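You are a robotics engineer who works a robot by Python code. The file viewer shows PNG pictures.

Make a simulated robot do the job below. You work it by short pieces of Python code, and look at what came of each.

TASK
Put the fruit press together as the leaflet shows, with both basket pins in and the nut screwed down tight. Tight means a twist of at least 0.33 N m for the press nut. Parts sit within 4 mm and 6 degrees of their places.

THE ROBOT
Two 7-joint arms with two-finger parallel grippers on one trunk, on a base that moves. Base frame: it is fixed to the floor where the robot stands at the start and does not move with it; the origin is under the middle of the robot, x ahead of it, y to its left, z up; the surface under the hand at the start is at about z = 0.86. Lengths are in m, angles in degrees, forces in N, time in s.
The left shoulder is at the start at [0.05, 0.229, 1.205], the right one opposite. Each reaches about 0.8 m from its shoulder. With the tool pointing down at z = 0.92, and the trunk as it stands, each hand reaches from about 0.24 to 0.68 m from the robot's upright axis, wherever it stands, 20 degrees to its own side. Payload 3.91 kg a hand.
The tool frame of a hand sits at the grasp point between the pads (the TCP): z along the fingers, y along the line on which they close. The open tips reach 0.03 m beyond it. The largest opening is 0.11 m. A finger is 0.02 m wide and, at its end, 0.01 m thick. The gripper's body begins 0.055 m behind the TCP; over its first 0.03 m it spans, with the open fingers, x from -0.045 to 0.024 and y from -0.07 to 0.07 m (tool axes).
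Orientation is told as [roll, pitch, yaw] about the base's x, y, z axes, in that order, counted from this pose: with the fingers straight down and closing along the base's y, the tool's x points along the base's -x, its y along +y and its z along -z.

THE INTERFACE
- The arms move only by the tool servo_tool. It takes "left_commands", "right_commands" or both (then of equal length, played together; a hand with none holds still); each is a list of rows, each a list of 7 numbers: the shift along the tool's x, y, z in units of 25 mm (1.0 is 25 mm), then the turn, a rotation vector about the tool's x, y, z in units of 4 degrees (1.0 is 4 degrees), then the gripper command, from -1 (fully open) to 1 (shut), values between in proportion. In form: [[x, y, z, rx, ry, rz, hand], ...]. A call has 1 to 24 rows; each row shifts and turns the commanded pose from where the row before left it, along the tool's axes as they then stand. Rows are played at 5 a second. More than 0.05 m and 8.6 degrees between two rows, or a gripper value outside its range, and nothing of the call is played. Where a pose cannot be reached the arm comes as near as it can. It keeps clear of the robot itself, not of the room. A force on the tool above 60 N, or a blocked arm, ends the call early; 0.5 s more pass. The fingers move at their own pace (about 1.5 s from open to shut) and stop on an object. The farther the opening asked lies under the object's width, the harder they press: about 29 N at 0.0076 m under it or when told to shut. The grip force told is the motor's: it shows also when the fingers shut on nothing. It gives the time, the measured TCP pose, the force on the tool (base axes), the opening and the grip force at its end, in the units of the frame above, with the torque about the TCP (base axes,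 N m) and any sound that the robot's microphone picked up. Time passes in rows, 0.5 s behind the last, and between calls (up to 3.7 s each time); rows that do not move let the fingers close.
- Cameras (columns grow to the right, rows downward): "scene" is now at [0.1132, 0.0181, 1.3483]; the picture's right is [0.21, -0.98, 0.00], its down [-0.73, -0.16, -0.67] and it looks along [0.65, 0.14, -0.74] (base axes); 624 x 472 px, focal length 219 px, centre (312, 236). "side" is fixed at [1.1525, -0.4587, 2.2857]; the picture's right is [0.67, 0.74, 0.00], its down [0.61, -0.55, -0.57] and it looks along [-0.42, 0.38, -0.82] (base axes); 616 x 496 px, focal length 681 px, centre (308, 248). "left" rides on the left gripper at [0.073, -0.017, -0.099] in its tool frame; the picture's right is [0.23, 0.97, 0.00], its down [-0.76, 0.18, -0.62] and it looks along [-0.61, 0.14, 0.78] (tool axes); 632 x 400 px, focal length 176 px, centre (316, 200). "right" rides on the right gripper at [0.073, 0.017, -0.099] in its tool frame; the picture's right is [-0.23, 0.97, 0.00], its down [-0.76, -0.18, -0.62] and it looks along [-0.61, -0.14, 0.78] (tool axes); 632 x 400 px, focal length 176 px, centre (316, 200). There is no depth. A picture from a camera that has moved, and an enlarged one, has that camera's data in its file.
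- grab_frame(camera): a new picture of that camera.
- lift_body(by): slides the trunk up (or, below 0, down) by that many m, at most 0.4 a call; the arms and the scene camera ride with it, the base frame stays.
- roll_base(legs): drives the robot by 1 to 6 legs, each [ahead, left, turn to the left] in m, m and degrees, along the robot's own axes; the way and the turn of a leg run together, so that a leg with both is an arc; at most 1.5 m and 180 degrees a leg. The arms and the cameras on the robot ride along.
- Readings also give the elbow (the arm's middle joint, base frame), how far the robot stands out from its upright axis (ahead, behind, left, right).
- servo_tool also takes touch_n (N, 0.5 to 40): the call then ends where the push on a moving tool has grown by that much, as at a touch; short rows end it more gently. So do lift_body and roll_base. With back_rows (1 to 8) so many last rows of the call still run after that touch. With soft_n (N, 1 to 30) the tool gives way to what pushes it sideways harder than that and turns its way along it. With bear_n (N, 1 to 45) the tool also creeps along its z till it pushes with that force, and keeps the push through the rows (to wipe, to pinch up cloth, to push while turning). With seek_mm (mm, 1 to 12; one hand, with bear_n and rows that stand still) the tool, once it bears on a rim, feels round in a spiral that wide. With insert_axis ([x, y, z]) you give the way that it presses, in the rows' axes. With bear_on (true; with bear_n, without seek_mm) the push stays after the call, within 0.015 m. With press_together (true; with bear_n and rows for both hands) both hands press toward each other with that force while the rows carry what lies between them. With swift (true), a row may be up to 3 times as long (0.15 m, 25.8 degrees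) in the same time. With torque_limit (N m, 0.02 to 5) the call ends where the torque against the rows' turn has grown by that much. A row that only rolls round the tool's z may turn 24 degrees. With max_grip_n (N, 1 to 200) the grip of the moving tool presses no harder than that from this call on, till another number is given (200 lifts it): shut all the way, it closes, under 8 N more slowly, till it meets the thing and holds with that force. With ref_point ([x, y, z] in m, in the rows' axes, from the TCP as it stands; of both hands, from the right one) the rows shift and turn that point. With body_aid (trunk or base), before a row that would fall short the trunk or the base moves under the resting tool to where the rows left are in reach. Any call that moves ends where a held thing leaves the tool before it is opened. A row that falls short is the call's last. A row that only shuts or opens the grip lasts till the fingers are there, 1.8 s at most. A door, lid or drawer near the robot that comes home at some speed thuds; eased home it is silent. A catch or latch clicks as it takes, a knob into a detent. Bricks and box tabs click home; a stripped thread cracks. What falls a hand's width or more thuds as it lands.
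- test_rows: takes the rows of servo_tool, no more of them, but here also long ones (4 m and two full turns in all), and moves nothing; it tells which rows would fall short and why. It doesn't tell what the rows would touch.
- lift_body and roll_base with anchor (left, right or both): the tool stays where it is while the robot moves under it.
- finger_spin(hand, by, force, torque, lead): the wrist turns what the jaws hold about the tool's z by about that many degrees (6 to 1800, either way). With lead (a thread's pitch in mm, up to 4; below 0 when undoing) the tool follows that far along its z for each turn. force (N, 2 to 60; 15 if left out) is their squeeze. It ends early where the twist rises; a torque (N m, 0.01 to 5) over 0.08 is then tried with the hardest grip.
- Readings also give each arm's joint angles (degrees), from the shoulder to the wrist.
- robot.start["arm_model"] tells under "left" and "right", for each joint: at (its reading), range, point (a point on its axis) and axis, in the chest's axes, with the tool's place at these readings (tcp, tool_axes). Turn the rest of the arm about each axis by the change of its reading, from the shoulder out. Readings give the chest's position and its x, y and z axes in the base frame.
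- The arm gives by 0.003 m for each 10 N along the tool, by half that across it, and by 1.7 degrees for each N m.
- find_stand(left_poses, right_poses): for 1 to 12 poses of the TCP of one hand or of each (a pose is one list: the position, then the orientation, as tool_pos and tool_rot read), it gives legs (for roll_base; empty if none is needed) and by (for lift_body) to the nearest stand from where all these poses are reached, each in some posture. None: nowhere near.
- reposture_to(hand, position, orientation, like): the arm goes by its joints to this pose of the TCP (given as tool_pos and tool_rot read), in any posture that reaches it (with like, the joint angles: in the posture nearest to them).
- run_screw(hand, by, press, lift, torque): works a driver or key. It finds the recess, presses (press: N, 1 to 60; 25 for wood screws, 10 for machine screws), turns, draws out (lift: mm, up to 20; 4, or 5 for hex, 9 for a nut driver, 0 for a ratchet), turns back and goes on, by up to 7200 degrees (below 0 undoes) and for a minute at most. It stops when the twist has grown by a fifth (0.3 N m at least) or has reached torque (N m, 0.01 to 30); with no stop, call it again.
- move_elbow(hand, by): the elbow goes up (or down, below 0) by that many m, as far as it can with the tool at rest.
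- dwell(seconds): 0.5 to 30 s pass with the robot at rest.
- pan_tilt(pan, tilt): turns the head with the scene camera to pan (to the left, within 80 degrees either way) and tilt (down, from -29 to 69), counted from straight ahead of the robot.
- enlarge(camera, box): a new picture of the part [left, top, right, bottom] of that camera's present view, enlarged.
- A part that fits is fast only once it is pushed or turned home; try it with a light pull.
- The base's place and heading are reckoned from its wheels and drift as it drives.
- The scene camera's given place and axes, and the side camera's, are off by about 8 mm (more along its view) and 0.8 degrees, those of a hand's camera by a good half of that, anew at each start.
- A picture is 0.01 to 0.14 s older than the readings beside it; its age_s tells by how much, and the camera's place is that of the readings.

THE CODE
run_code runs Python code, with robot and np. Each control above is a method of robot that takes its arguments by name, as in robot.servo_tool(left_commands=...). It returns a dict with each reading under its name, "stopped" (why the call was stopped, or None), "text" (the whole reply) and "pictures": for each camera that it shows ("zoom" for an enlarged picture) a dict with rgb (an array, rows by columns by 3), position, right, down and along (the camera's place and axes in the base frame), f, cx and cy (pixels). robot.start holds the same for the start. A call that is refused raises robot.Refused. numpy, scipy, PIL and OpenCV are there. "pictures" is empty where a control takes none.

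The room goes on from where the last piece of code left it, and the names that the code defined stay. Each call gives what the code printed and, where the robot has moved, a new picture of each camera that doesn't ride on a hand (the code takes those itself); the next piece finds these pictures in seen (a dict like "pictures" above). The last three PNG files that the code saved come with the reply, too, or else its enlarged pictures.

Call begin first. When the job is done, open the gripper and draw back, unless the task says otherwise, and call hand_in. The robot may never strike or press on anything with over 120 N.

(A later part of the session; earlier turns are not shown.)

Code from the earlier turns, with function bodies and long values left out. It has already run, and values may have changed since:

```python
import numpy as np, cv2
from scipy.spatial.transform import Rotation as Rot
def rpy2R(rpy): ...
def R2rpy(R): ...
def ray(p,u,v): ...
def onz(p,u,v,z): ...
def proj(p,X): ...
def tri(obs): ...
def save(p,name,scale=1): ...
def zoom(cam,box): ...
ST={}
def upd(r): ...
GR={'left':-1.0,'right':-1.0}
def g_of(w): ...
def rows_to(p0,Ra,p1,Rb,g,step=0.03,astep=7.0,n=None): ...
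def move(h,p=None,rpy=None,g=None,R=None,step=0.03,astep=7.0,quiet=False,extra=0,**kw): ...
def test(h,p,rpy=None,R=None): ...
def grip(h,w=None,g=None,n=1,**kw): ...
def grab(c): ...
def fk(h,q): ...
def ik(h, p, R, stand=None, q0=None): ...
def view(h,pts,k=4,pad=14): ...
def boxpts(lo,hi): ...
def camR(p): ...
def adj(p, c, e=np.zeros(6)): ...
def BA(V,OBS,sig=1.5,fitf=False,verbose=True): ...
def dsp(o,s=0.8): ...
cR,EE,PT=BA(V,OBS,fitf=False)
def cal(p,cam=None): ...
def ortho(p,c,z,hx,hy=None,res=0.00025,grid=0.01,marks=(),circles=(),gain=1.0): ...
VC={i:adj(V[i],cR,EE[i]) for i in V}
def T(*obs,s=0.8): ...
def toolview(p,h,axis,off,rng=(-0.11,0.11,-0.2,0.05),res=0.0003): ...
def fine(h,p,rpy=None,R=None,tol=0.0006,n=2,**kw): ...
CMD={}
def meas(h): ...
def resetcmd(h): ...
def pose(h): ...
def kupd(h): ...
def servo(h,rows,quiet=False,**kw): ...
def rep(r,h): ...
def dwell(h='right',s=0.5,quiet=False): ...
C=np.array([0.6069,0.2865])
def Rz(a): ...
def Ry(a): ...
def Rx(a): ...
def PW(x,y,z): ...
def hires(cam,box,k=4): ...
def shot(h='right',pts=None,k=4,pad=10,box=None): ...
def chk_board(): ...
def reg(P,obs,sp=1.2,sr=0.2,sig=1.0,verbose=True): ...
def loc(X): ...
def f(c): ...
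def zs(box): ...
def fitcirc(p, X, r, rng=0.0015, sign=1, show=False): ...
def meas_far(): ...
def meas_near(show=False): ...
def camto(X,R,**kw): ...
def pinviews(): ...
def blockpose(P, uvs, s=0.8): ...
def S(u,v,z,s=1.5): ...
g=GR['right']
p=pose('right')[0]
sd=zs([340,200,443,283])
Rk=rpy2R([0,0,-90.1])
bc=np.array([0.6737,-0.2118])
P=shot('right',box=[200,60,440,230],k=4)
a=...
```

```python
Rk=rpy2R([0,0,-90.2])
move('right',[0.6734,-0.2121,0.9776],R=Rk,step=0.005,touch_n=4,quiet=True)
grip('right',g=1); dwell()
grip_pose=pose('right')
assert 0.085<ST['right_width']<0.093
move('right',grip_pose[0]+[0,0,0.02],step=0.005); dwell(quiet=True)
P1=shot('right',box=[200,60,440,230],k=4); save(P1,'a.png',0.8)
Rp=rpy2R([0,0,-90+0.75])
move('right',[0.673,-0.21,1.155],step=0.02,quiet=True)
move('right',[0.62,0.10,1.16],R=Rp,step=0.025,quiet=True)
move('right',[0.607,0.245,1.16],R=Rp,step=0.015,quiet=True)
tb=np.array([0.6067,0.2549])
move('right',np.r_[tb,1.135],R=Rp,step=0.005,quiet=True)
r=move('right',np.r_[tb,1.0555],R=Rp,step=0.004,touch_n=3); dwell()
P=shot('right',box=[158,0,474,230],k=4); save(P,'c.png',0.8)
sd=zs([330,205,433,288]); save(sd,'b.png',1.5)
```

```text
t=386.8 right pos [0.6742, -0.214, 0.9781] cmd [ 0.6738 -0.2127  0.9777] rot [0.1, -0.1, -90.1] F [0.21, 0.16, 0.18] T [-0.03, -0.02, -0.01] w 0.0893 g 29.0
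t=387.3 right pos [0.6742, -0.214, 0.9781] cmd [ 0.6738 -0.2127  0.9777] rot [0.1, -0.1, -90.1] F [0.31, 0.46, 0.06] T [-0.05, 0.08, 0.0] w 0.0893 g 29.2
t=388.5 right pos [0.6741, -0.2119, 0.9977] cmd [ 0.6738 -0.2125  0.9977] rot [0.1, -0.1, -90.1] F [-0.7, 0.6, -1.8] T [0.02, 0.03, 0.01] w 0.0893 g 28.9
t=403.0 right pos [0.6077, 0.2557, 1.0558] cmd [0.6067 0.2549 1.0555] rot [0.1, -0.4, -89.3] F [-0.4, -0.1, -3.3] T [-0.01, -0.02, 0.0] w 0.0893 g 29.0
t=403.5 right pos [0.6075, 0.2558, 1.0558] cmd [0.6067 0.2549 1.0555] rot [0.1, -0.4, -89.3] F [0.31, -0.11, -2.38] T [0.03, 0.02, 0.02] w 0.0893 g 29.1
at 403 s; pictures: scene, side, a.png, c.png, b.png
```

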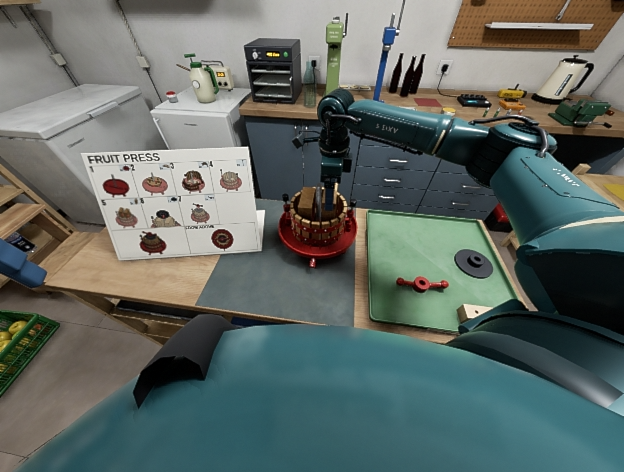

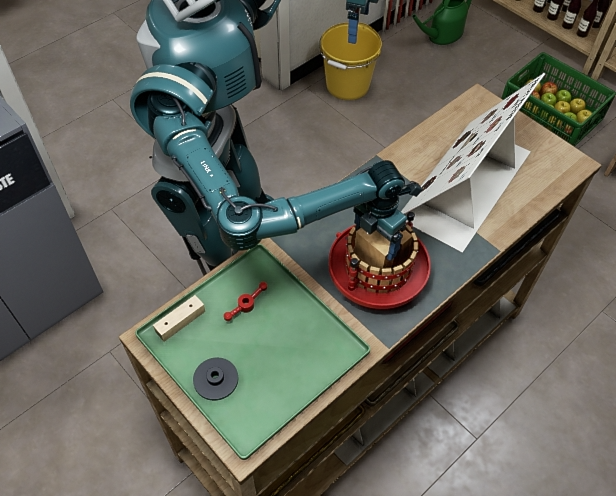

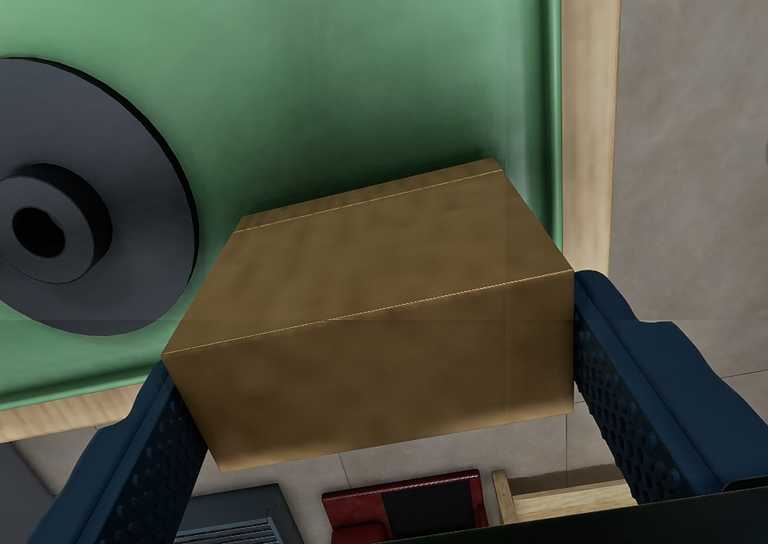

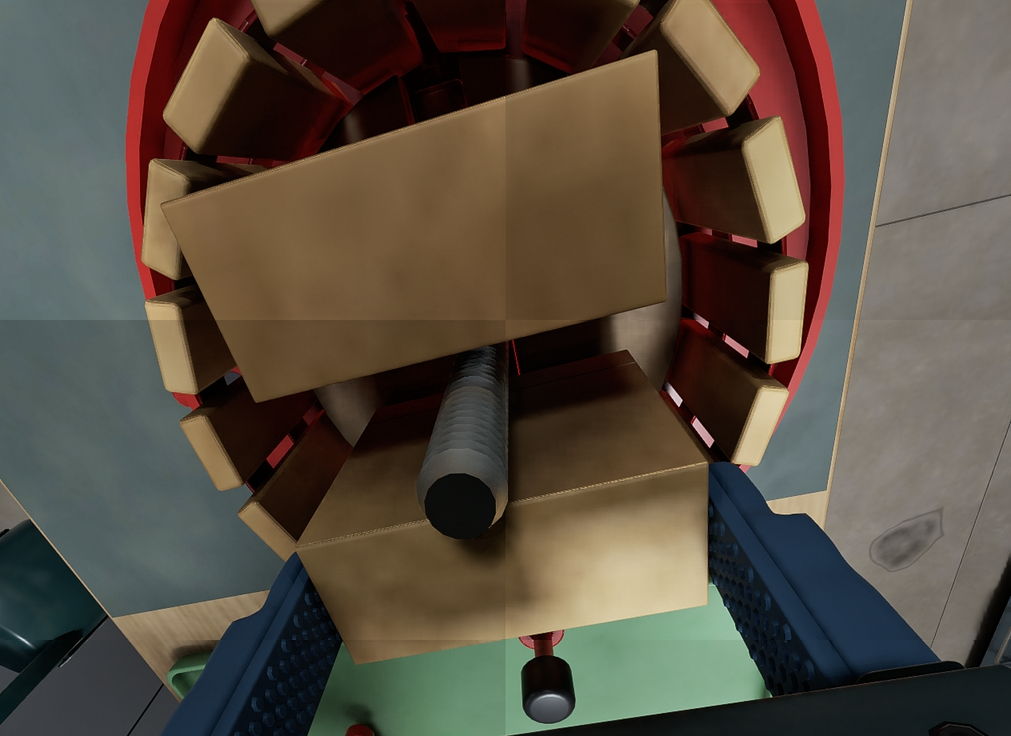

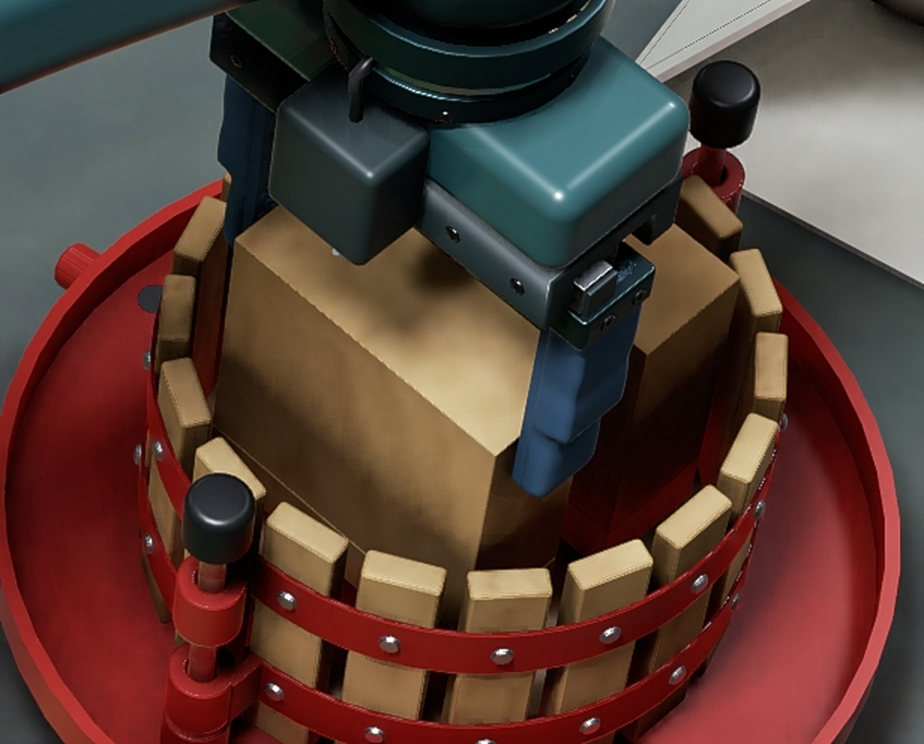

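```python
zt=1.0557-0.978+0.9646
c=S(235,240,zt);d=S(496,456,zt); print('side: top centre',(c+d)/2+[0,0.018,0],np.linalg.norm(c-d))
U=lambda u,v:((u+0.5)/0.8-0.5,(v+0.5)/0.8-0.5)
Q=reg(P,[('spin',U(460,506))],sig=1.0)
A=np.array([onz(Q,*U(*x),1.023) for x in[(162,204),(657,49),(666,302),(256,403)]]); print(A,A.mean(0))
B=np.array([onz(Q,*U(*x),zt) for x in[(297,547),(708,463),(707,605),(356,663)]]); print(B,B.mean(0))
bb,br=blockpose(P1,[(162,354),(574,271),(572,413),(222,471),(243,217),(494,157)]); print(bb)
```

```text
side: top centre [0.6089 0.2571 1.0423] 0.08970345900915107
reg [-0.42 -0.38  0.25 -0.02  0.02 -0.  ] res [[-0.0, 0.0]]
[[0.5606 0.3354 1.023 ]
 [0.6496 0.3367 1.023 ]
 [0.65   0.3009 1.023 ]
 [0.5606 0.2997 1.023 ]] [0.6052 0.3182 1.023 ]
[[0.5641 0.2733 1.0423]
 [0.6534 0.2744 1.0423]
 [0.6538 0.2386 1.0423]
 [0.5642 0.2379 1.0423]] [0.6089 0.2561 1.0423]
top centre [-0.56  0.3  13.9 ] rot [-0.15  0.28  0.14] res 0.8
[-0.0001  0.0006  0.1125]
at 403 s; pictures: none, as the robot has not moved
```

```python
p=pose('right')[0]
move('right',p+[-0.0018,-0.0012,-0.001],step=0.002,extra=1)
p=pose('right')[0]
r=move('right',[p[0],p[1],1.030],step=0.0012,touch_n=5); dwell()
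g=GR['right']
for i in range(3):
    r=servo('right',[[0,0,0.04,0,0,0,g]]+[[0,0,0,0,0,0,g]]*3)
    if r['right_mean force'][2]>4: break
sd=zs([330,205,433,288]); save(sd,'b.png',1.5)
```

```text
t=404.1 right pos [0.6057, 0.2537, 1.0544] cmd [0.6051 0.2537 1.0545] rot [0.1, -0.4, -89.3] F [0.3, 0.6, -2.9] T [-0.01, 0.03, 0.01] w 0.0893 g 29.0
t=408.4 right pos [0.6055, 0.253, 1.036] cmd [0.6051 0.2537 1.036 ] rot [0.1, -0.4, -89.3] F [-0.7, 0.7, -2.3] T [0.01, 0.0, 0.01] w 0.0893 g 29.4
   * stopped in row 19 (right hand) : the force on the tool changed by as much as was asked; the commanded pose now lies on the row's line, as far along as the tool got
t=408.9 right pos [0.6057, 0.2529, 1.0361] cmd [0.6051 0.2537 1.036 ] rot [0.1, -0.4, -89.3] F [-0.27, 0.03, -2.48] T [-0.01, -0.01, -0.01] w 0.0893 g 29.0
t=409.7 right pos [0.6058, 0.2528, 1.036] cmd [0.6054 0.2534 1.0354] rot [0.1, -0.3, -89.3] F [-0.07, -0.03, -0.23] T [0.02, 0.04, 0.02] w 0.0893 g 29.7
t=410.6 right pos [0.6057, 0.2534, 1.036] cmd [0.6055 0.2534 1.0348] rot [0.2, -0.4, -89.3] F [0.63, -1.59, 2.41] T [-0.13, 0.08, 0.04] w 0.0893 g 29.0
t=411.5 right pos [0.6057, 0.2533, 1.0359] cmd [0.6055 0.2534 1.0338] rot [0.1, -0.3, -89.2] F [0.69, -1.54, 4.36] T [-0.07, 0.07, 0.05] w 0.0893 g 29.3
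at 412 s; pictures: scene, side, b.png
```

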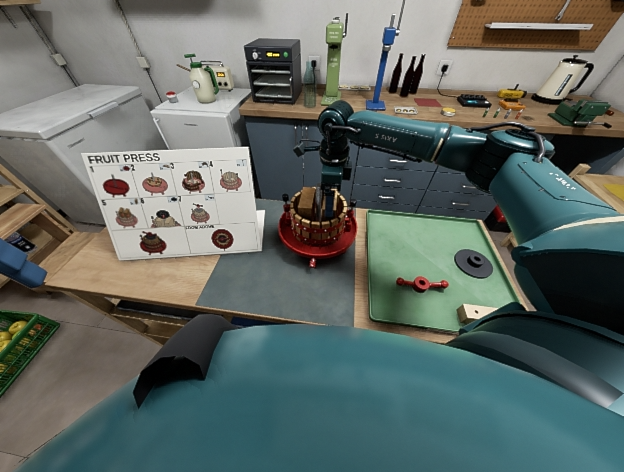

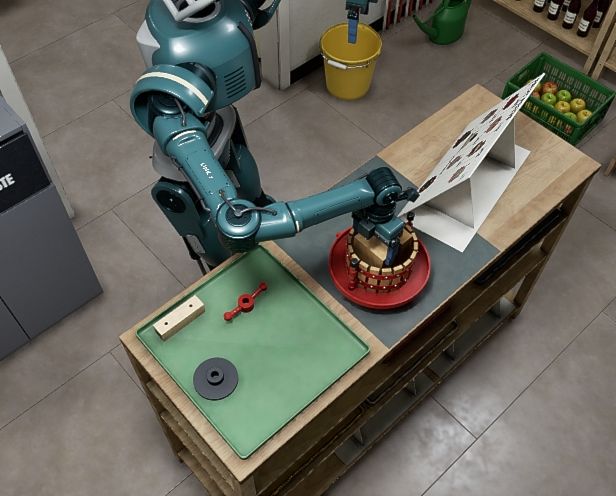

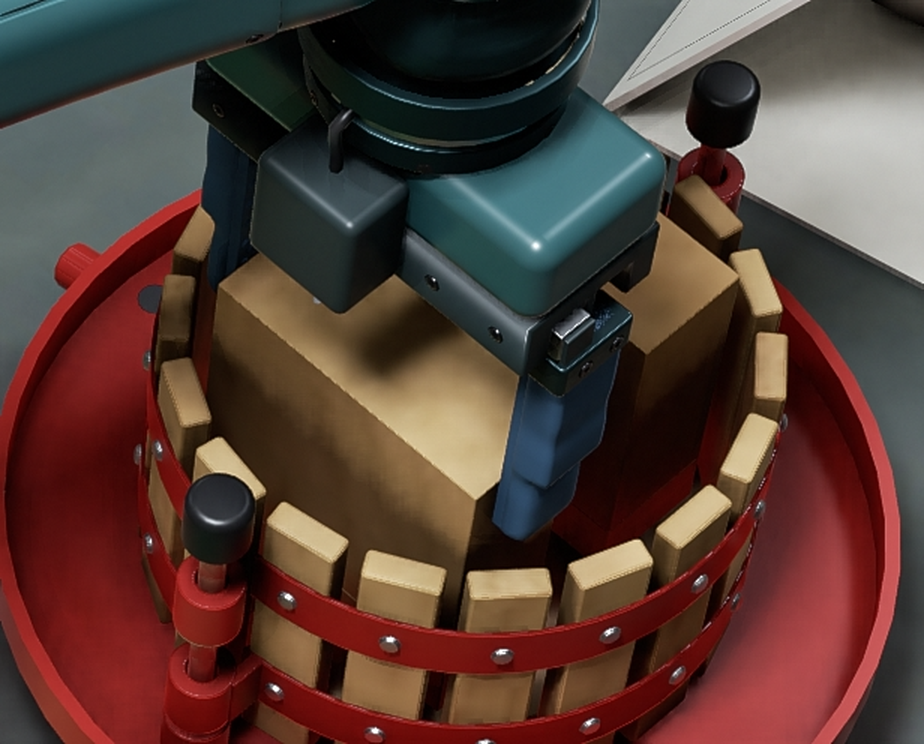

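```python
servo('right',[[0,0,-0.08,0,0,0,g]],quiet=True)
grip('right',w=0.094,n=2,quiet=True); grip('right',w=0.104,n=1)
p=pose('right')[0]
move('right',p+[0,0,0.035],step=0.006,quiet=True)
move('right',[p[0],p[1]-0.005,1.13],step=0.015,quiet=True,g=-1); dwell(quiet=True)
P=shot('right',pts=boxpts([0.53,0.19,1.02],[0.69,0.38,1.02]),k=4); VC[15]=P
MB=[PW(a*0.045,b*0.032+c*0.018,0) for a in(1,-1) for b in(1,-1) for c in (1,-1)]
save(ortho(P,C,1.023,0.085,0.11,res=0.00025,marks=MB,gain=1.1),'c.png')
Rq=rpy2R([0,0,-90])
move('right',[0.57,0.0,1.12],R=Rq,quiet=True,g=g_of(0.06))
move('right',[0.5601,-0.1812,1.05],R=Rq,quiet=True)
move('right',[0.5601,-0.1812,0.95],R=Rq,step=0.015); dwell(quiet=True); print(ST['right_joint angles'])
P=shot('right',box=[237,80,395,220],k=5); VC[16]=P; save(P,'a.png')
print('hole',fitcirc(P,PT['plate'],0.0080,0.002))
save(np.hstack([ortho(P,PT['plate'],z,0.05,0.05,res=0.00017,marks=[PT['plate']],gain=1.6) for z in (0.892,0.873)]),'b.png')
```

```text
t=413.6 right pos [0.6058, 0.2541, 1.0348] cmd [0.6056 0.2536 1.0358] rot [0.0, 0.1, -89.4] F [0.18, -0.23, 0.13] T [0.04, -0.02, 0.0] w 0.1034 g 0.0
t=422.9 right pos [0.5598, -0.1808, 0.9489] cmd [ 0.56   -0.181   0.9495] rot [-0.1, -0.1, -90.2] F [1.5, -0.3, 0.3] T [-0.02, 0.01, -0.04] w 0.0601 g 0.0
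[68.5, 103.1, -94.6, 92.8, -86.2, 64.6, -71.1]
hole (array([ 0.5595, -0.1807,  0.8919]), np.float64(0.009222522554851483), np.float64(0.05249007863274407))
at 423 s; pictures: scene, side, c.png, a.png, b.png
```

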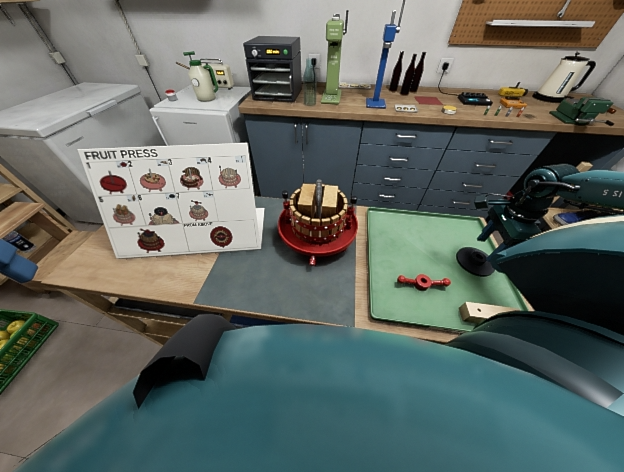

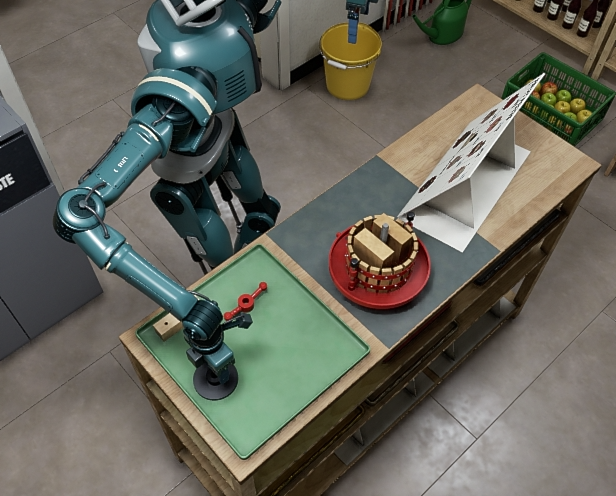

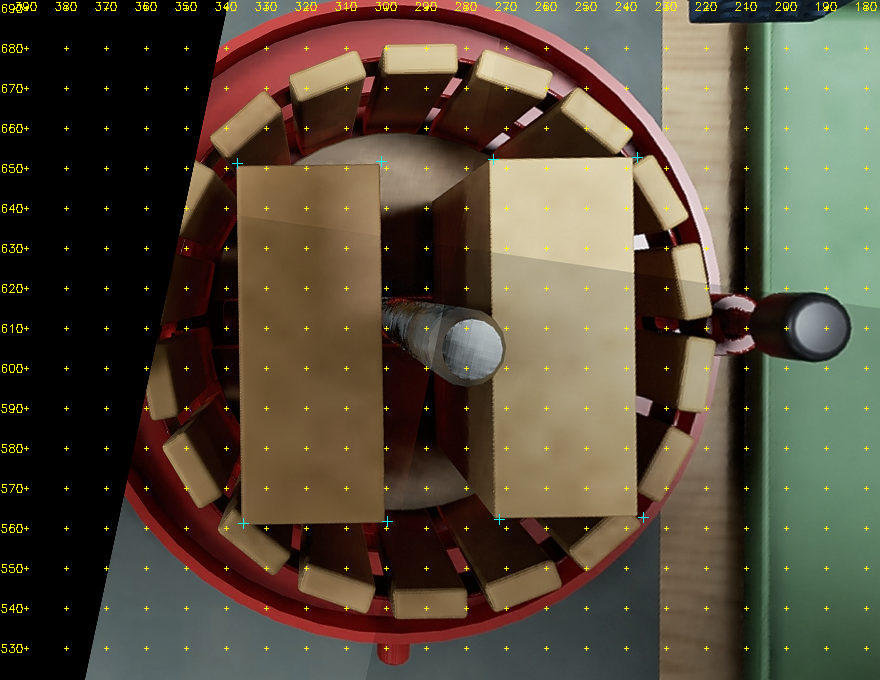

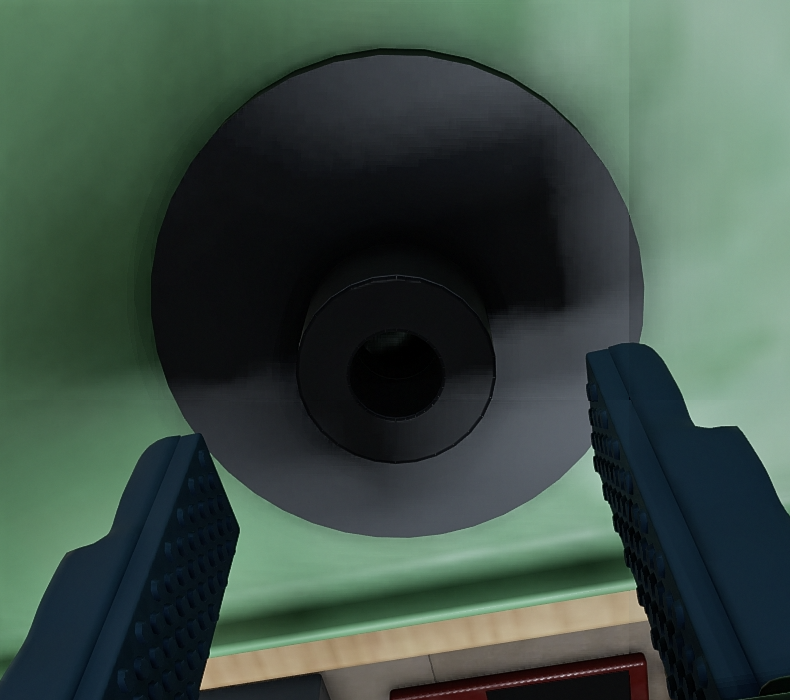

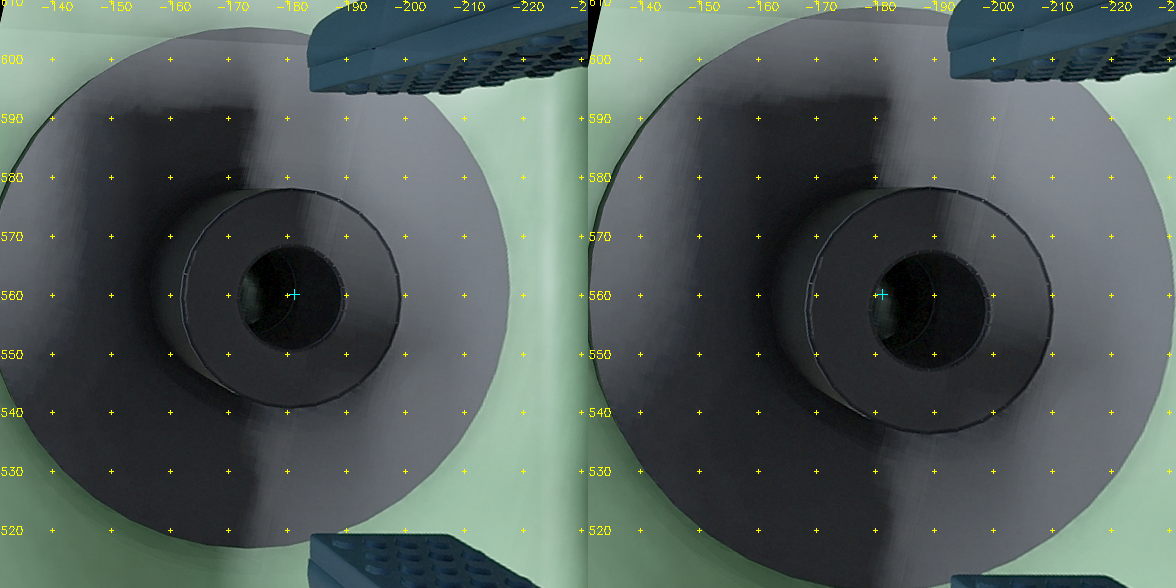

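```python
move('right',[0.5597,-0.1808,0.907],R=Rq,step=0.004,touch_n=4)
grip('right',g=1); dwell()
grip_pose=pose('right')
assert 0.033<ST['right_width']<0.04
P0=shot('right',box=[237,100,395,230],k=5)
h0=fitcirc(P0,np.array([0.5597,-0.1808,0.892]),0.0092,0.002); print(h0, P0['position'])
move('right',grip_pose[0]+[0,0,0.02],step=0.005); dwell()
P1=shot('right',box=[237,100,395,230],k=5); save(np.hstack([P0['rgb'],P1['rgb']]),'a.png',0.8)
```

```text
t=426.1 right pos [0.5597, -0.18, 0.9073] cmd [ 0.5597 -0.1806  0.9071] rot [-0.1, -0.1, -90.2] F [0.4, 1.1, -0.4] T [-0.01, 0.04, -0.02] w 0.0601 g 0.2
t=426.8 right pos [0.5592, -0.1801, 0.9072] cmd [ 0.5597 -0.1806  0.9071] rot [-0.3, -0.3, -89.8] F [-0.77, -0.24, 0.09] T [0.01, -0.13, -0.01] w 0.038 g 29.6
t=427.3 right pos [0.5593, -0.1801, 0.9072] cmd [ 0.5597 -0.1806  0.9071] rot [-0.3, -0.3, -89.8] F [-1.51, -0.58, 0.63] T [0.09, 0.17, 0.05] w 0.0379 g 28.7
(array([ 0.5603, -0.1814,  0.892 ]), np.float64(0.00862256775380523), np.float64(0.0710663457032237)) [ 0.5756 -0.1117  1.0053]
t=428.6 right pos [0.5598, -0.1817, 0.9272] cmd [ 0.5597 -0.1806  0.9271] rot [0.2, -0.2, -89.8] F [0.3, -0.1, -4.9] T [-0.03, 0.01, -0.04] w 0.0379 g 28.8
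t=429.1 right pos [0.56, -0.1819, 0.9274] cmd [ 0.5597 -0.1806  0.9271] rot [0.2, -0.1, -89.8] F [0.1, -0.2, -5.88] T [0.03, 0.01, 0.0] w 0.0379 g 28.9
at 429 s; pictures: scene, side, a.png
```

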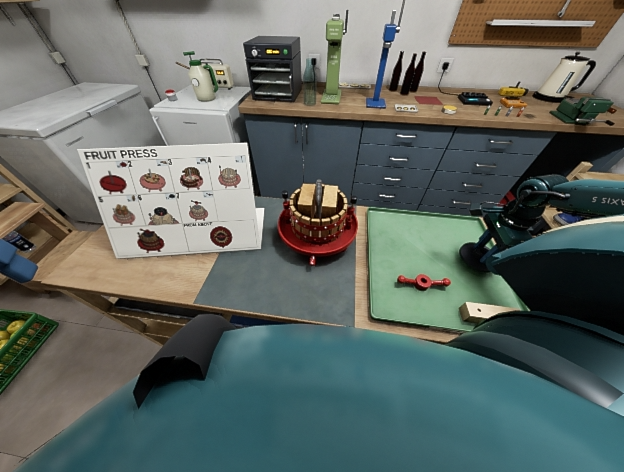

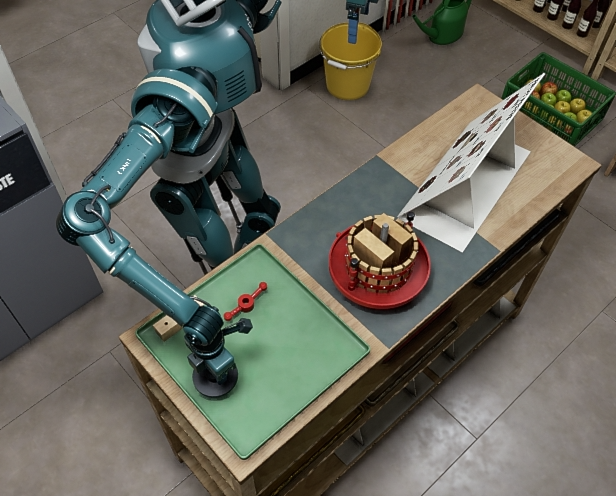

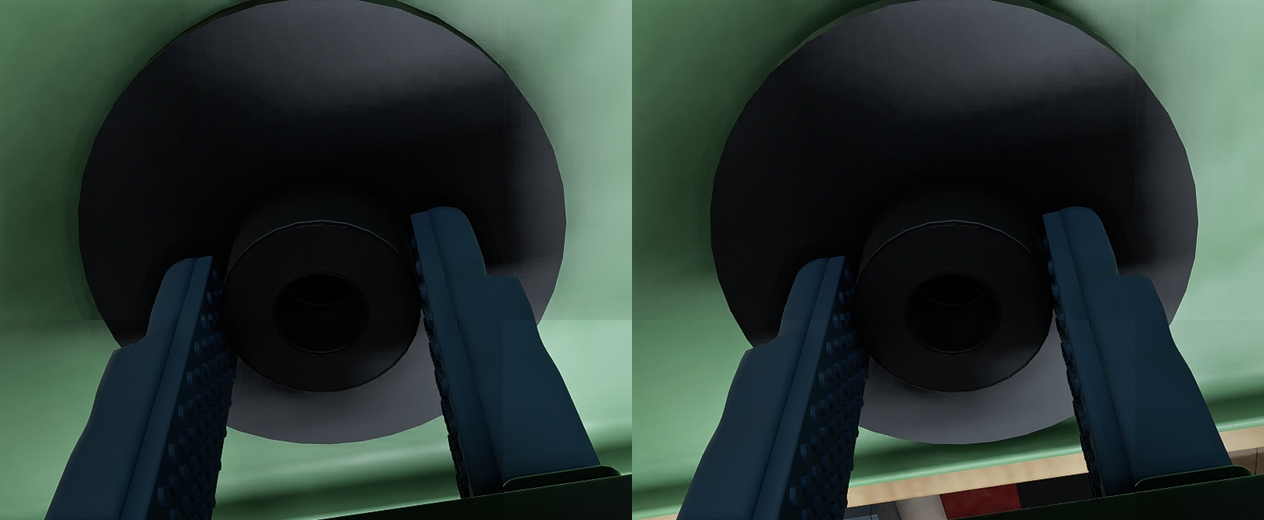

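```python
FOFF=np.array([0,0,-5.7])
def kupd(h):
    p,R,vp,vr=CMD[h]; m,Rm=meas(h); F=np.array(ST[h+'_force'])-(FOFF if h=='right' else 0)
    if np.linalg.norm(F)>3: return
    if np.linalg.norm(m-p)>0.005: print('  !! cmd-meas',m-p); vp=25
    K=vp/(vp+1.0); Kr=vr/(vr+0.04)
    CMD[h]=[p+K*(m-p),R@Rot.from_rotvec(Kr*Rot.from_matrix(R.T@Rm).as_rotvec()).as_matrix(),vp*(1-K),vr*(1-Kr)]
move('right',[0.56,-0.18,1.14],step=0.02,quiet=True)
move('right',[0.60,0.20,1.14],R=Rq,step=0.025,quiet=True)
move('right',[C[0]-0.0003,C[1]+0.0007,1.14],R=Rq,step=0.012,quiet=True)
move('right',[C[0]-0.0003,C[1]+0.0007,1.1135],R=Rq,step=0.004,touch_n=4); dwell()
P=shot('right',box=[200,40,430,230],k=4); save(P,'a.png')
sd=zs([335,185,438,268]); save(sd,'b.png',1.5)
sc=zoom('scene',[268,150,372,229]); save(sc,'c.png',1.5)
```

```text
t=439.2 right pos [0.6082, 0.2873, 1.1123] cmd [0.6071 0.2872 1.1131] rot [-0.2, -0.1, -90.1] F [-0.4, 0.4, -5.7] T [0.03, -0.01, 0.0] w 0.0379 g 28.8
t=439.7 right pos [0.6081, 0.2873, 1.1122] cmd [0.6071 0.2872 1.1131] rot [-0.2, -0.1, -90.1] F [-0.13, -0.39, -5.64] T [0.01, -0.01, 0.0] w 0.0379 g 29.0
at 440 s; pictures: scene, side, a.png, b.png, c.png
```

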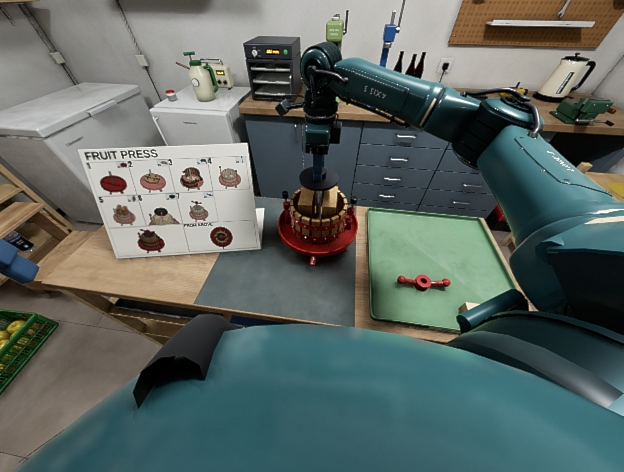

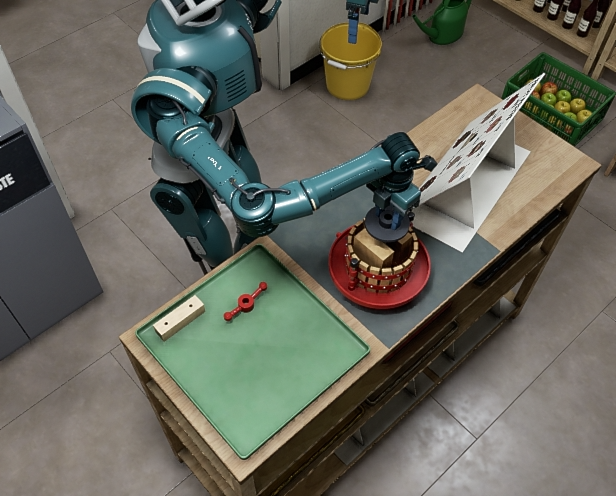

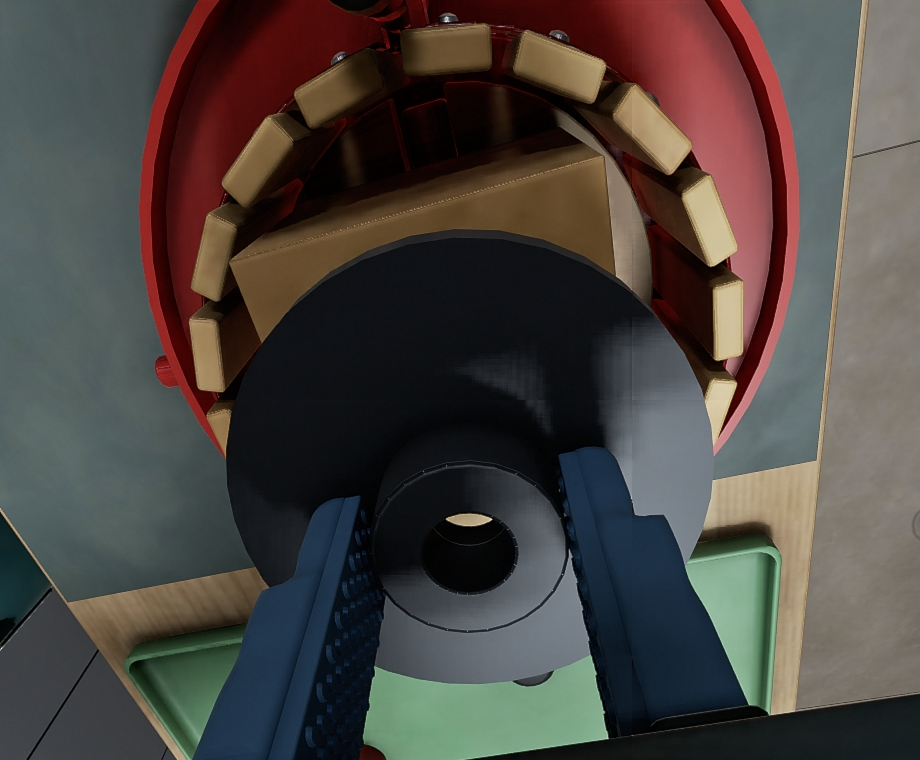

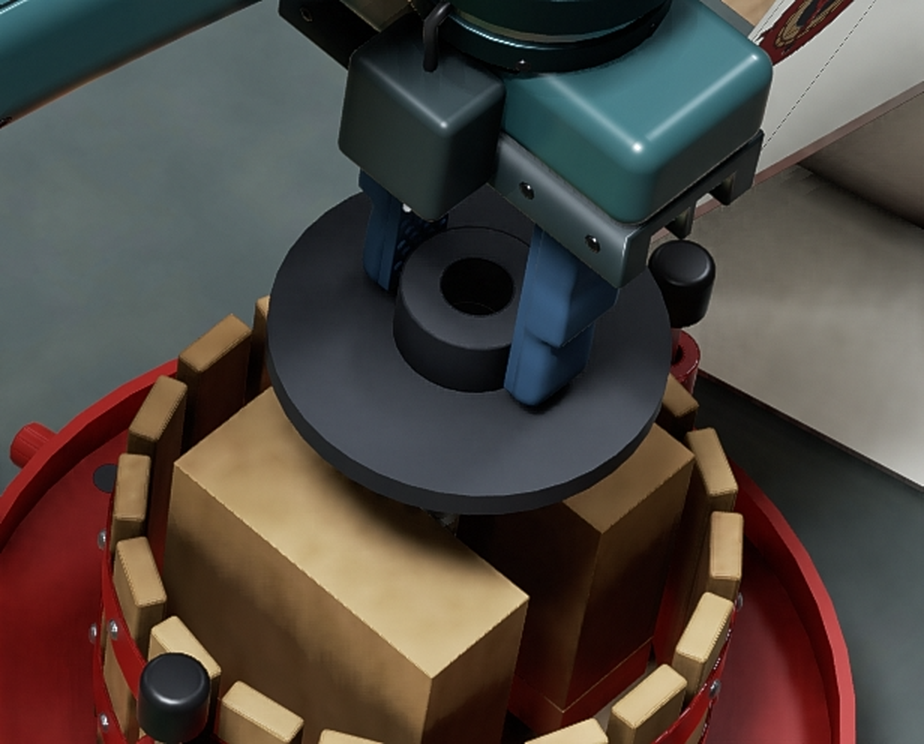

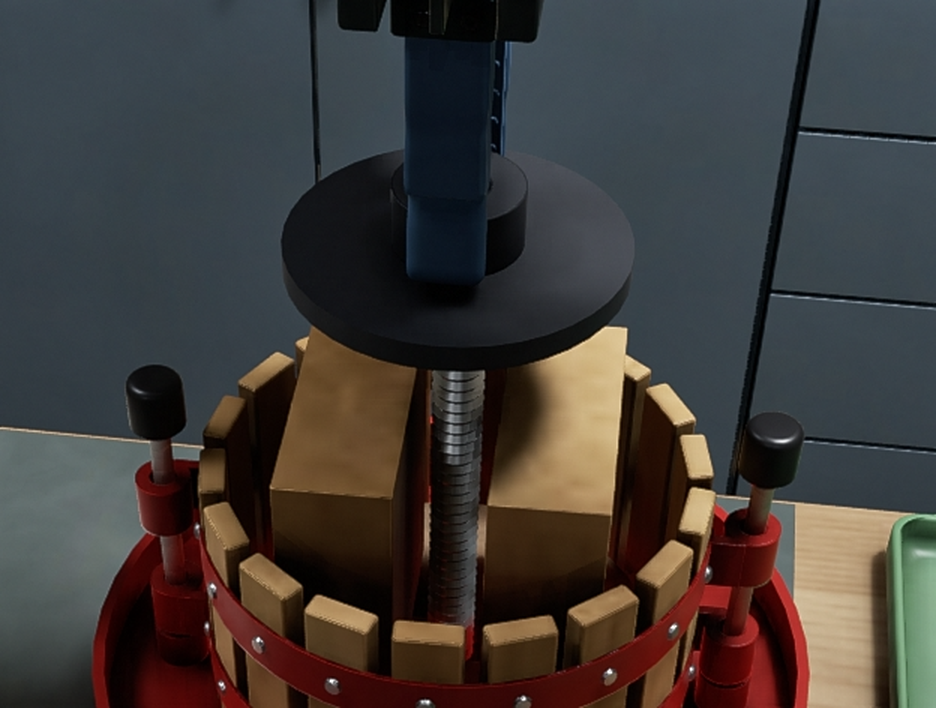

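```python
zh=1.1128-0.015
hc=fitcirc(sd,onz(sd,477/1.5,286/1.5,zh),0.0089,0.0015); print('side',loc(hc[0]),hc[1:])
Q=reg(P,[(np.array([0.5606,0.3354,1.023]),(230,262)),(np.array([0.6496,0.3367,1.023]),(605,155))],sig=1.5)
hq=fitcirc(Q,onz(Q,469,552,Q['position'][2]-0.1128),0.0089,0.0015); print('hand',loc(hq[0]),hq[1:])
e=((hc[0]+hq[0])/2)[:2]-C; print(e)
p=pose('right')[0]
if np.linalg.norm(e)<0.003:
    move('right',p-np.r_[e,0.001],step=0.002,extra=1)
    p=pose('right')[0]
    r=move('right',[p[0],p[1],1.060],step=0.0022,touch_n=5); dwell()
    sd=zs([335,185,438,268]); save(sd,'b.png',1.5)
```

```text
side [   1.8    0.9 1097.8] (np.float64(0.008932138881180546), np.float64(0.09694926378205418))
reg [-0.14  0.29 -0.97  0.04 -0.01 -0.09] res [[0.5, -0.9], [-0.5, 0.6]]
hand [   1.9    1.7 1097.1] (np.float64(0.009071225410606315), np.float64(0.13428115913554414))
[0.0018 0.0013]
t=441.0 right pos [0.6053, 0.2869, 1.1125] cmd [0.6053 0.2862 1.1122] rot [-0.2, -0.2, -90.1] F [0.3, 0.5, -4.9] T [0.01, 0.04, -0.01] w 0.0379 g 28.6
t=445.6 right pos [0.6055, 0.2854, 1.0728] cmd [0.6053 0.2862 1.0728] rot [-0.2, -0.2, -90.1] F [2.4, 1.2, -6.4] T [-0.02, -0.08, 0.0] w 0.0379 g 28.9
   * stopped in row 20 (right hand) : the force on the tool changed by as much as was asked; the commanded pose now lies on the row's line, as far along as the tool got
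t=446.1 right pos [0.6055, 0.2854, 1.0728] cmd [0.6053 0.2862 1.0728] rot [-0.2, -0.2, -90.1] F [2.66, 0.76, -6.25] T [0.04, -0.05, -0.03] w 0.0379 g 28.2
at 446 s; pictures: scene, side, b.png
```

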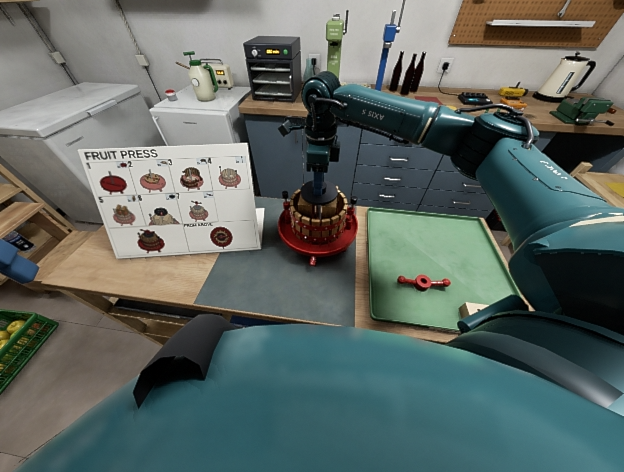

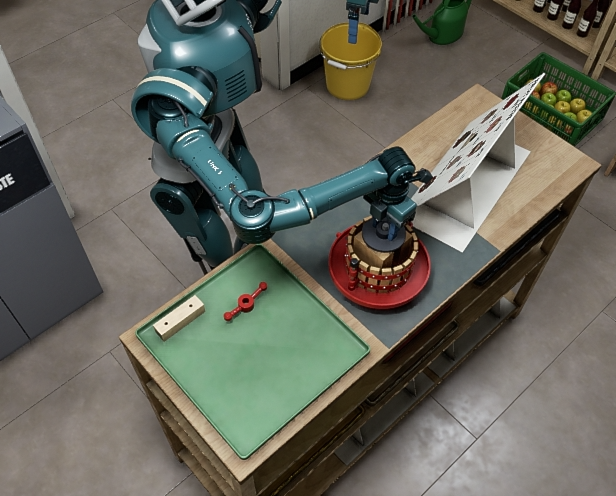

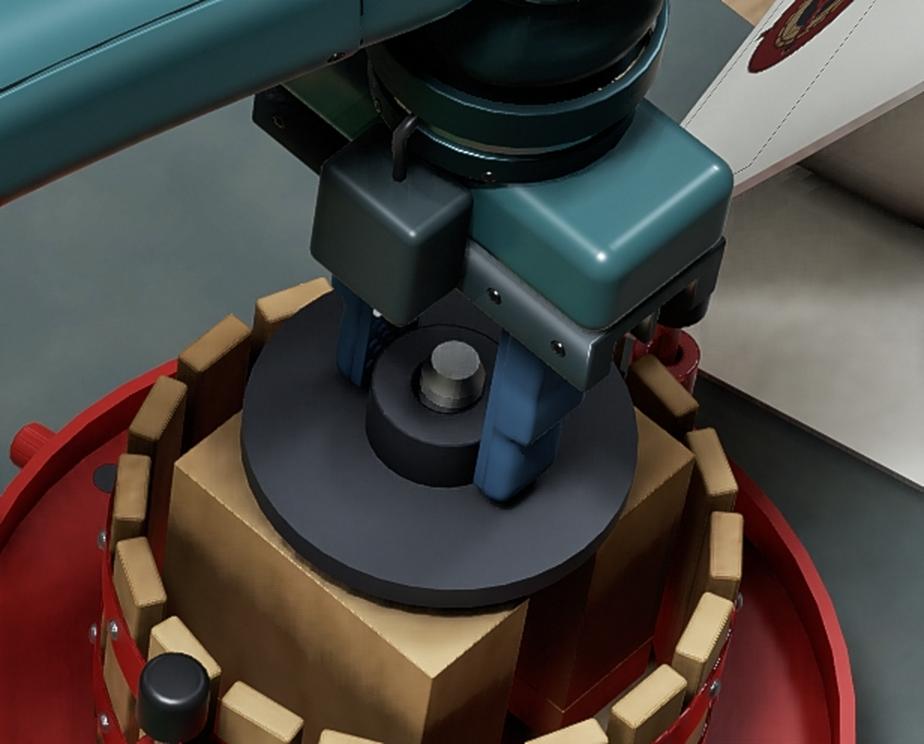

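```python
p=pose('right')[0]
move('right',p+[0.0011,0.0004,0],step=0.002,extra=3)
p=pose('right')[0]
r=move('right',[p[0],p[1],1.060],step=0.001,touch_n=8); dwell()
sd=zs([335,185,438,268]); save(sd,'b.png',1.5)
sc=zoom('scene',[268,160,372,239]); save(sc,'c.png',1.5)
```

```text
t=446.9 right pos [0.6061, 0.2862, 1.0728] cmd [0.6063 0.2864 1.0728] rot [-0.2, -0.2, -90.1] F [0.37, 0.13, -5.55] T [-0.01, -0.01, -0.01] w 0.0379 g 28.9
t=449.9 right pos [0.6057, 0.2852, 1.0646] cmd [0.6063 0.2864 1.0646] rot [-0.2, -0.2, -90.1] F [0.3, 0.4, -4.8] T [-0.01, -0.03, 0.02] w 0.0379 g 29.2
   * stopped in row 12 (right hand) : the force on the tool changed by as much as was asked; the commanded pose now lies on the row's line, as far along as the tool got
t=450.4 right pos [0.6058, 0.2851, 1.0646] cmd [0.6063 0.2864 1.0646] rot [-0.2, -0.2, -90.1] F [0.05, 0.15, -5.06] T [-0.01, -0.03, 0.01] w 0.0379 g 29.2
at 450 s; pictures: scene, side, b.png, c.png
```

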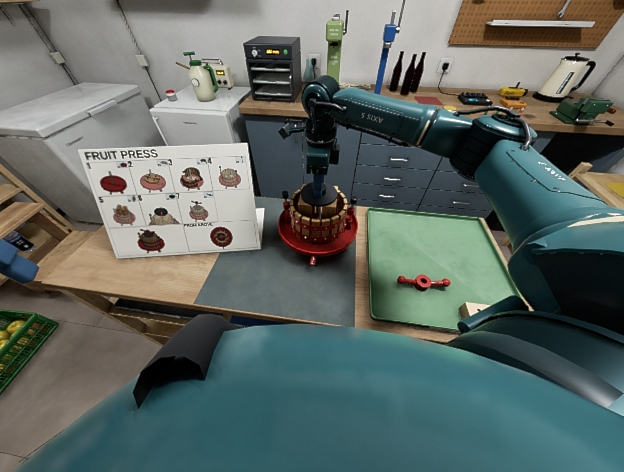

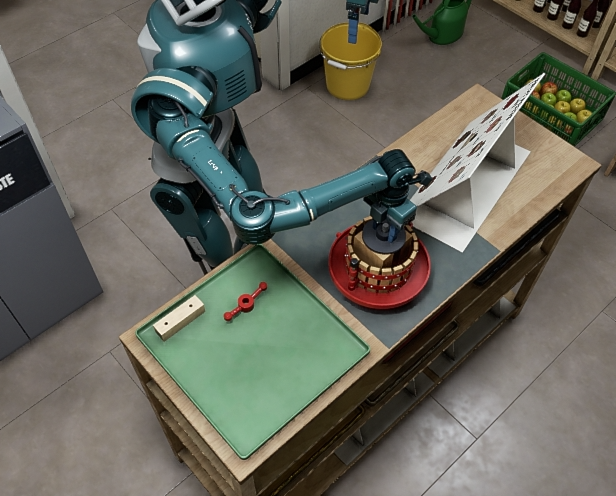

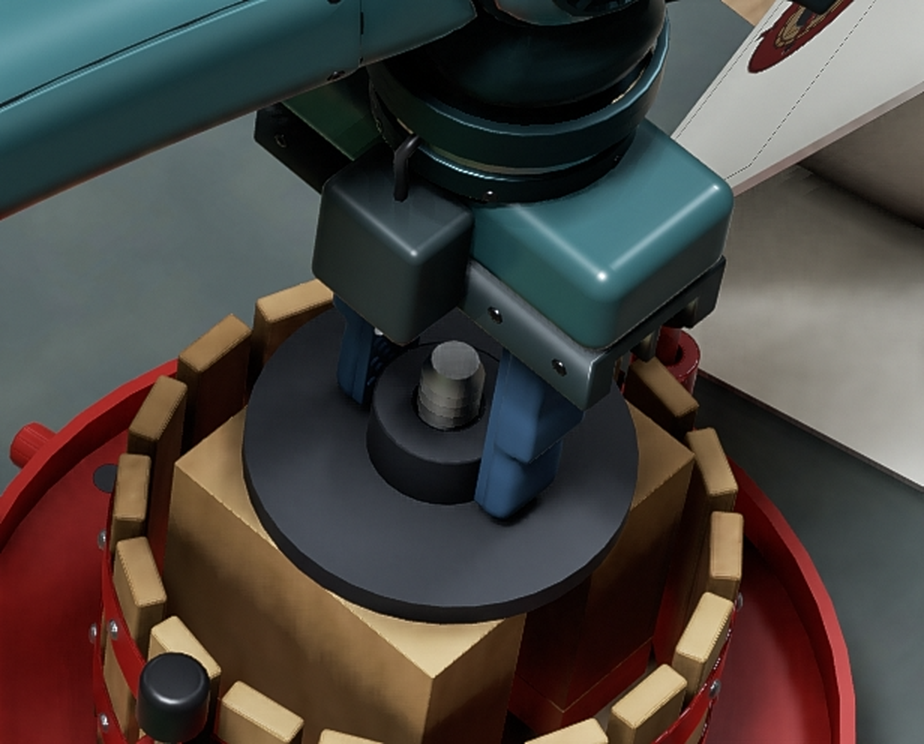

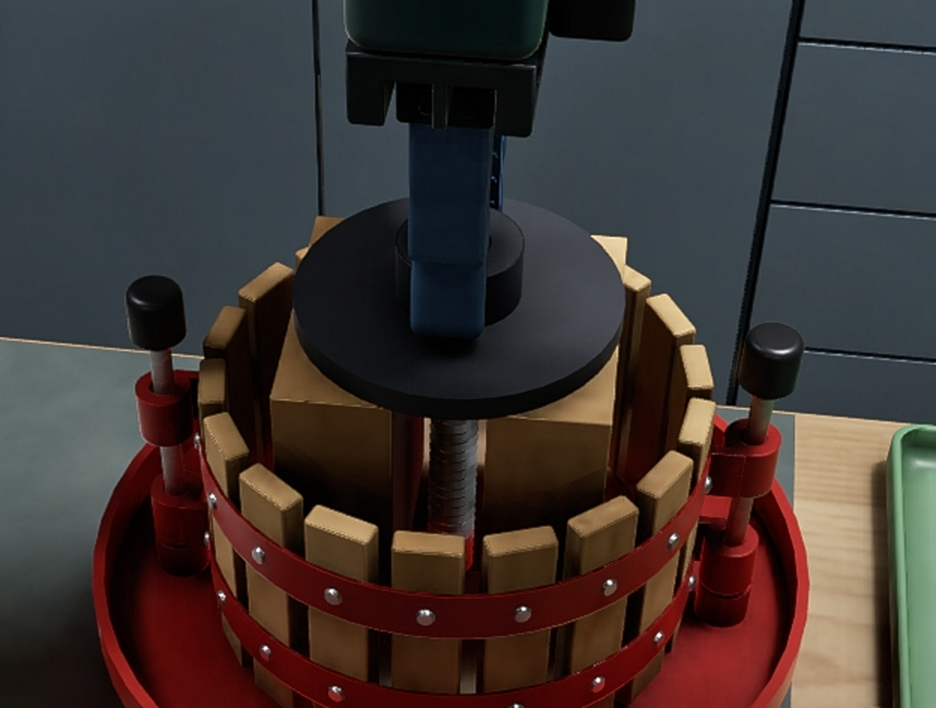

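```python
g=GR['right']
servo('right',[[0,0,0.06,0,0,0,g]]+[[0,0,0,0,0,0,g]]*2)
grip('right',w=0.043,n=2,quiet=True); grip('right',w=0.06,n=1); FOFF=np.zeros(3)
p=pose('right')[0]
move('right',p+[0,0,0.03],step=0.006,quiet=True)
move('right',[p[0],p[1],1.13],step=0.015,quiet=True); dwell(quiet=True)
P=shot('right',box=[237,80,395,220],k=5); VC[17]=P; save(P,'c.png')
move('right',[0.50,0.10,1.13],R=Rq,quiet=True)
move('right',[0.4599,-0.0118,1.05],R=Rq,quiet=True)
move('right',[0.4599,-0.0118,0.96],R=Rq,step=0.015); dwell(quiet=True); print(ST['right_joint angles'])
P=shot('right',box=[237,10,395,220],k=4); VC[18]=P; save(P,'a.png')
print('hole',fitcirc(P,PT['nut'],0.0080,0.002))
save(np.vstack([ortho(P,PT['nut'],z,0.025,0.08,res=0.00015,marks=[PT['nut']],gain=1.2) for z in (0.8883,0.878)]),'b.png')
```

```text
t=451.1 right pos [0.6053, 0.2852, 1.0646] cmd [0.6063 0.2864 1.0631] rot [-0.1, -0.2, -90.1] F [1.0, -0.1, -1.36] T [-0.07, 0.05, 0.01] w 0.0379 g 28.8
t=452.9 right pos [0.6053, 0.2852, 1.0647] cmd [0.6063 0.2864 1.0631] rot [-0.2, -0.2, -90.1] F [-0.04, 0.07, 0.04] T [-0.01, -0.01, 0.0] w 0.0597 g 0.2
t=461.7 right pos [0.4608, -0.0128, 0.9605] cmd [ 0.4602 -0.0122  0.9602] rot [0.0, -0.1, -90.1] F [0.4, -0.3, -0.2] T [-0.01, 0.01, -0.05] w 0.0597 g 0.0
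[67.6, 101.1, -93.3, 129.1, -103.3, 67.8, -29.3]
hole (array([ 0.4603, -0.0114,  0.8883]), np.float64(0.008397061909238147), np.float64(0.08681343989866419))
at 462 s; pictures: scene, side, c.png, a.png, b.png
```

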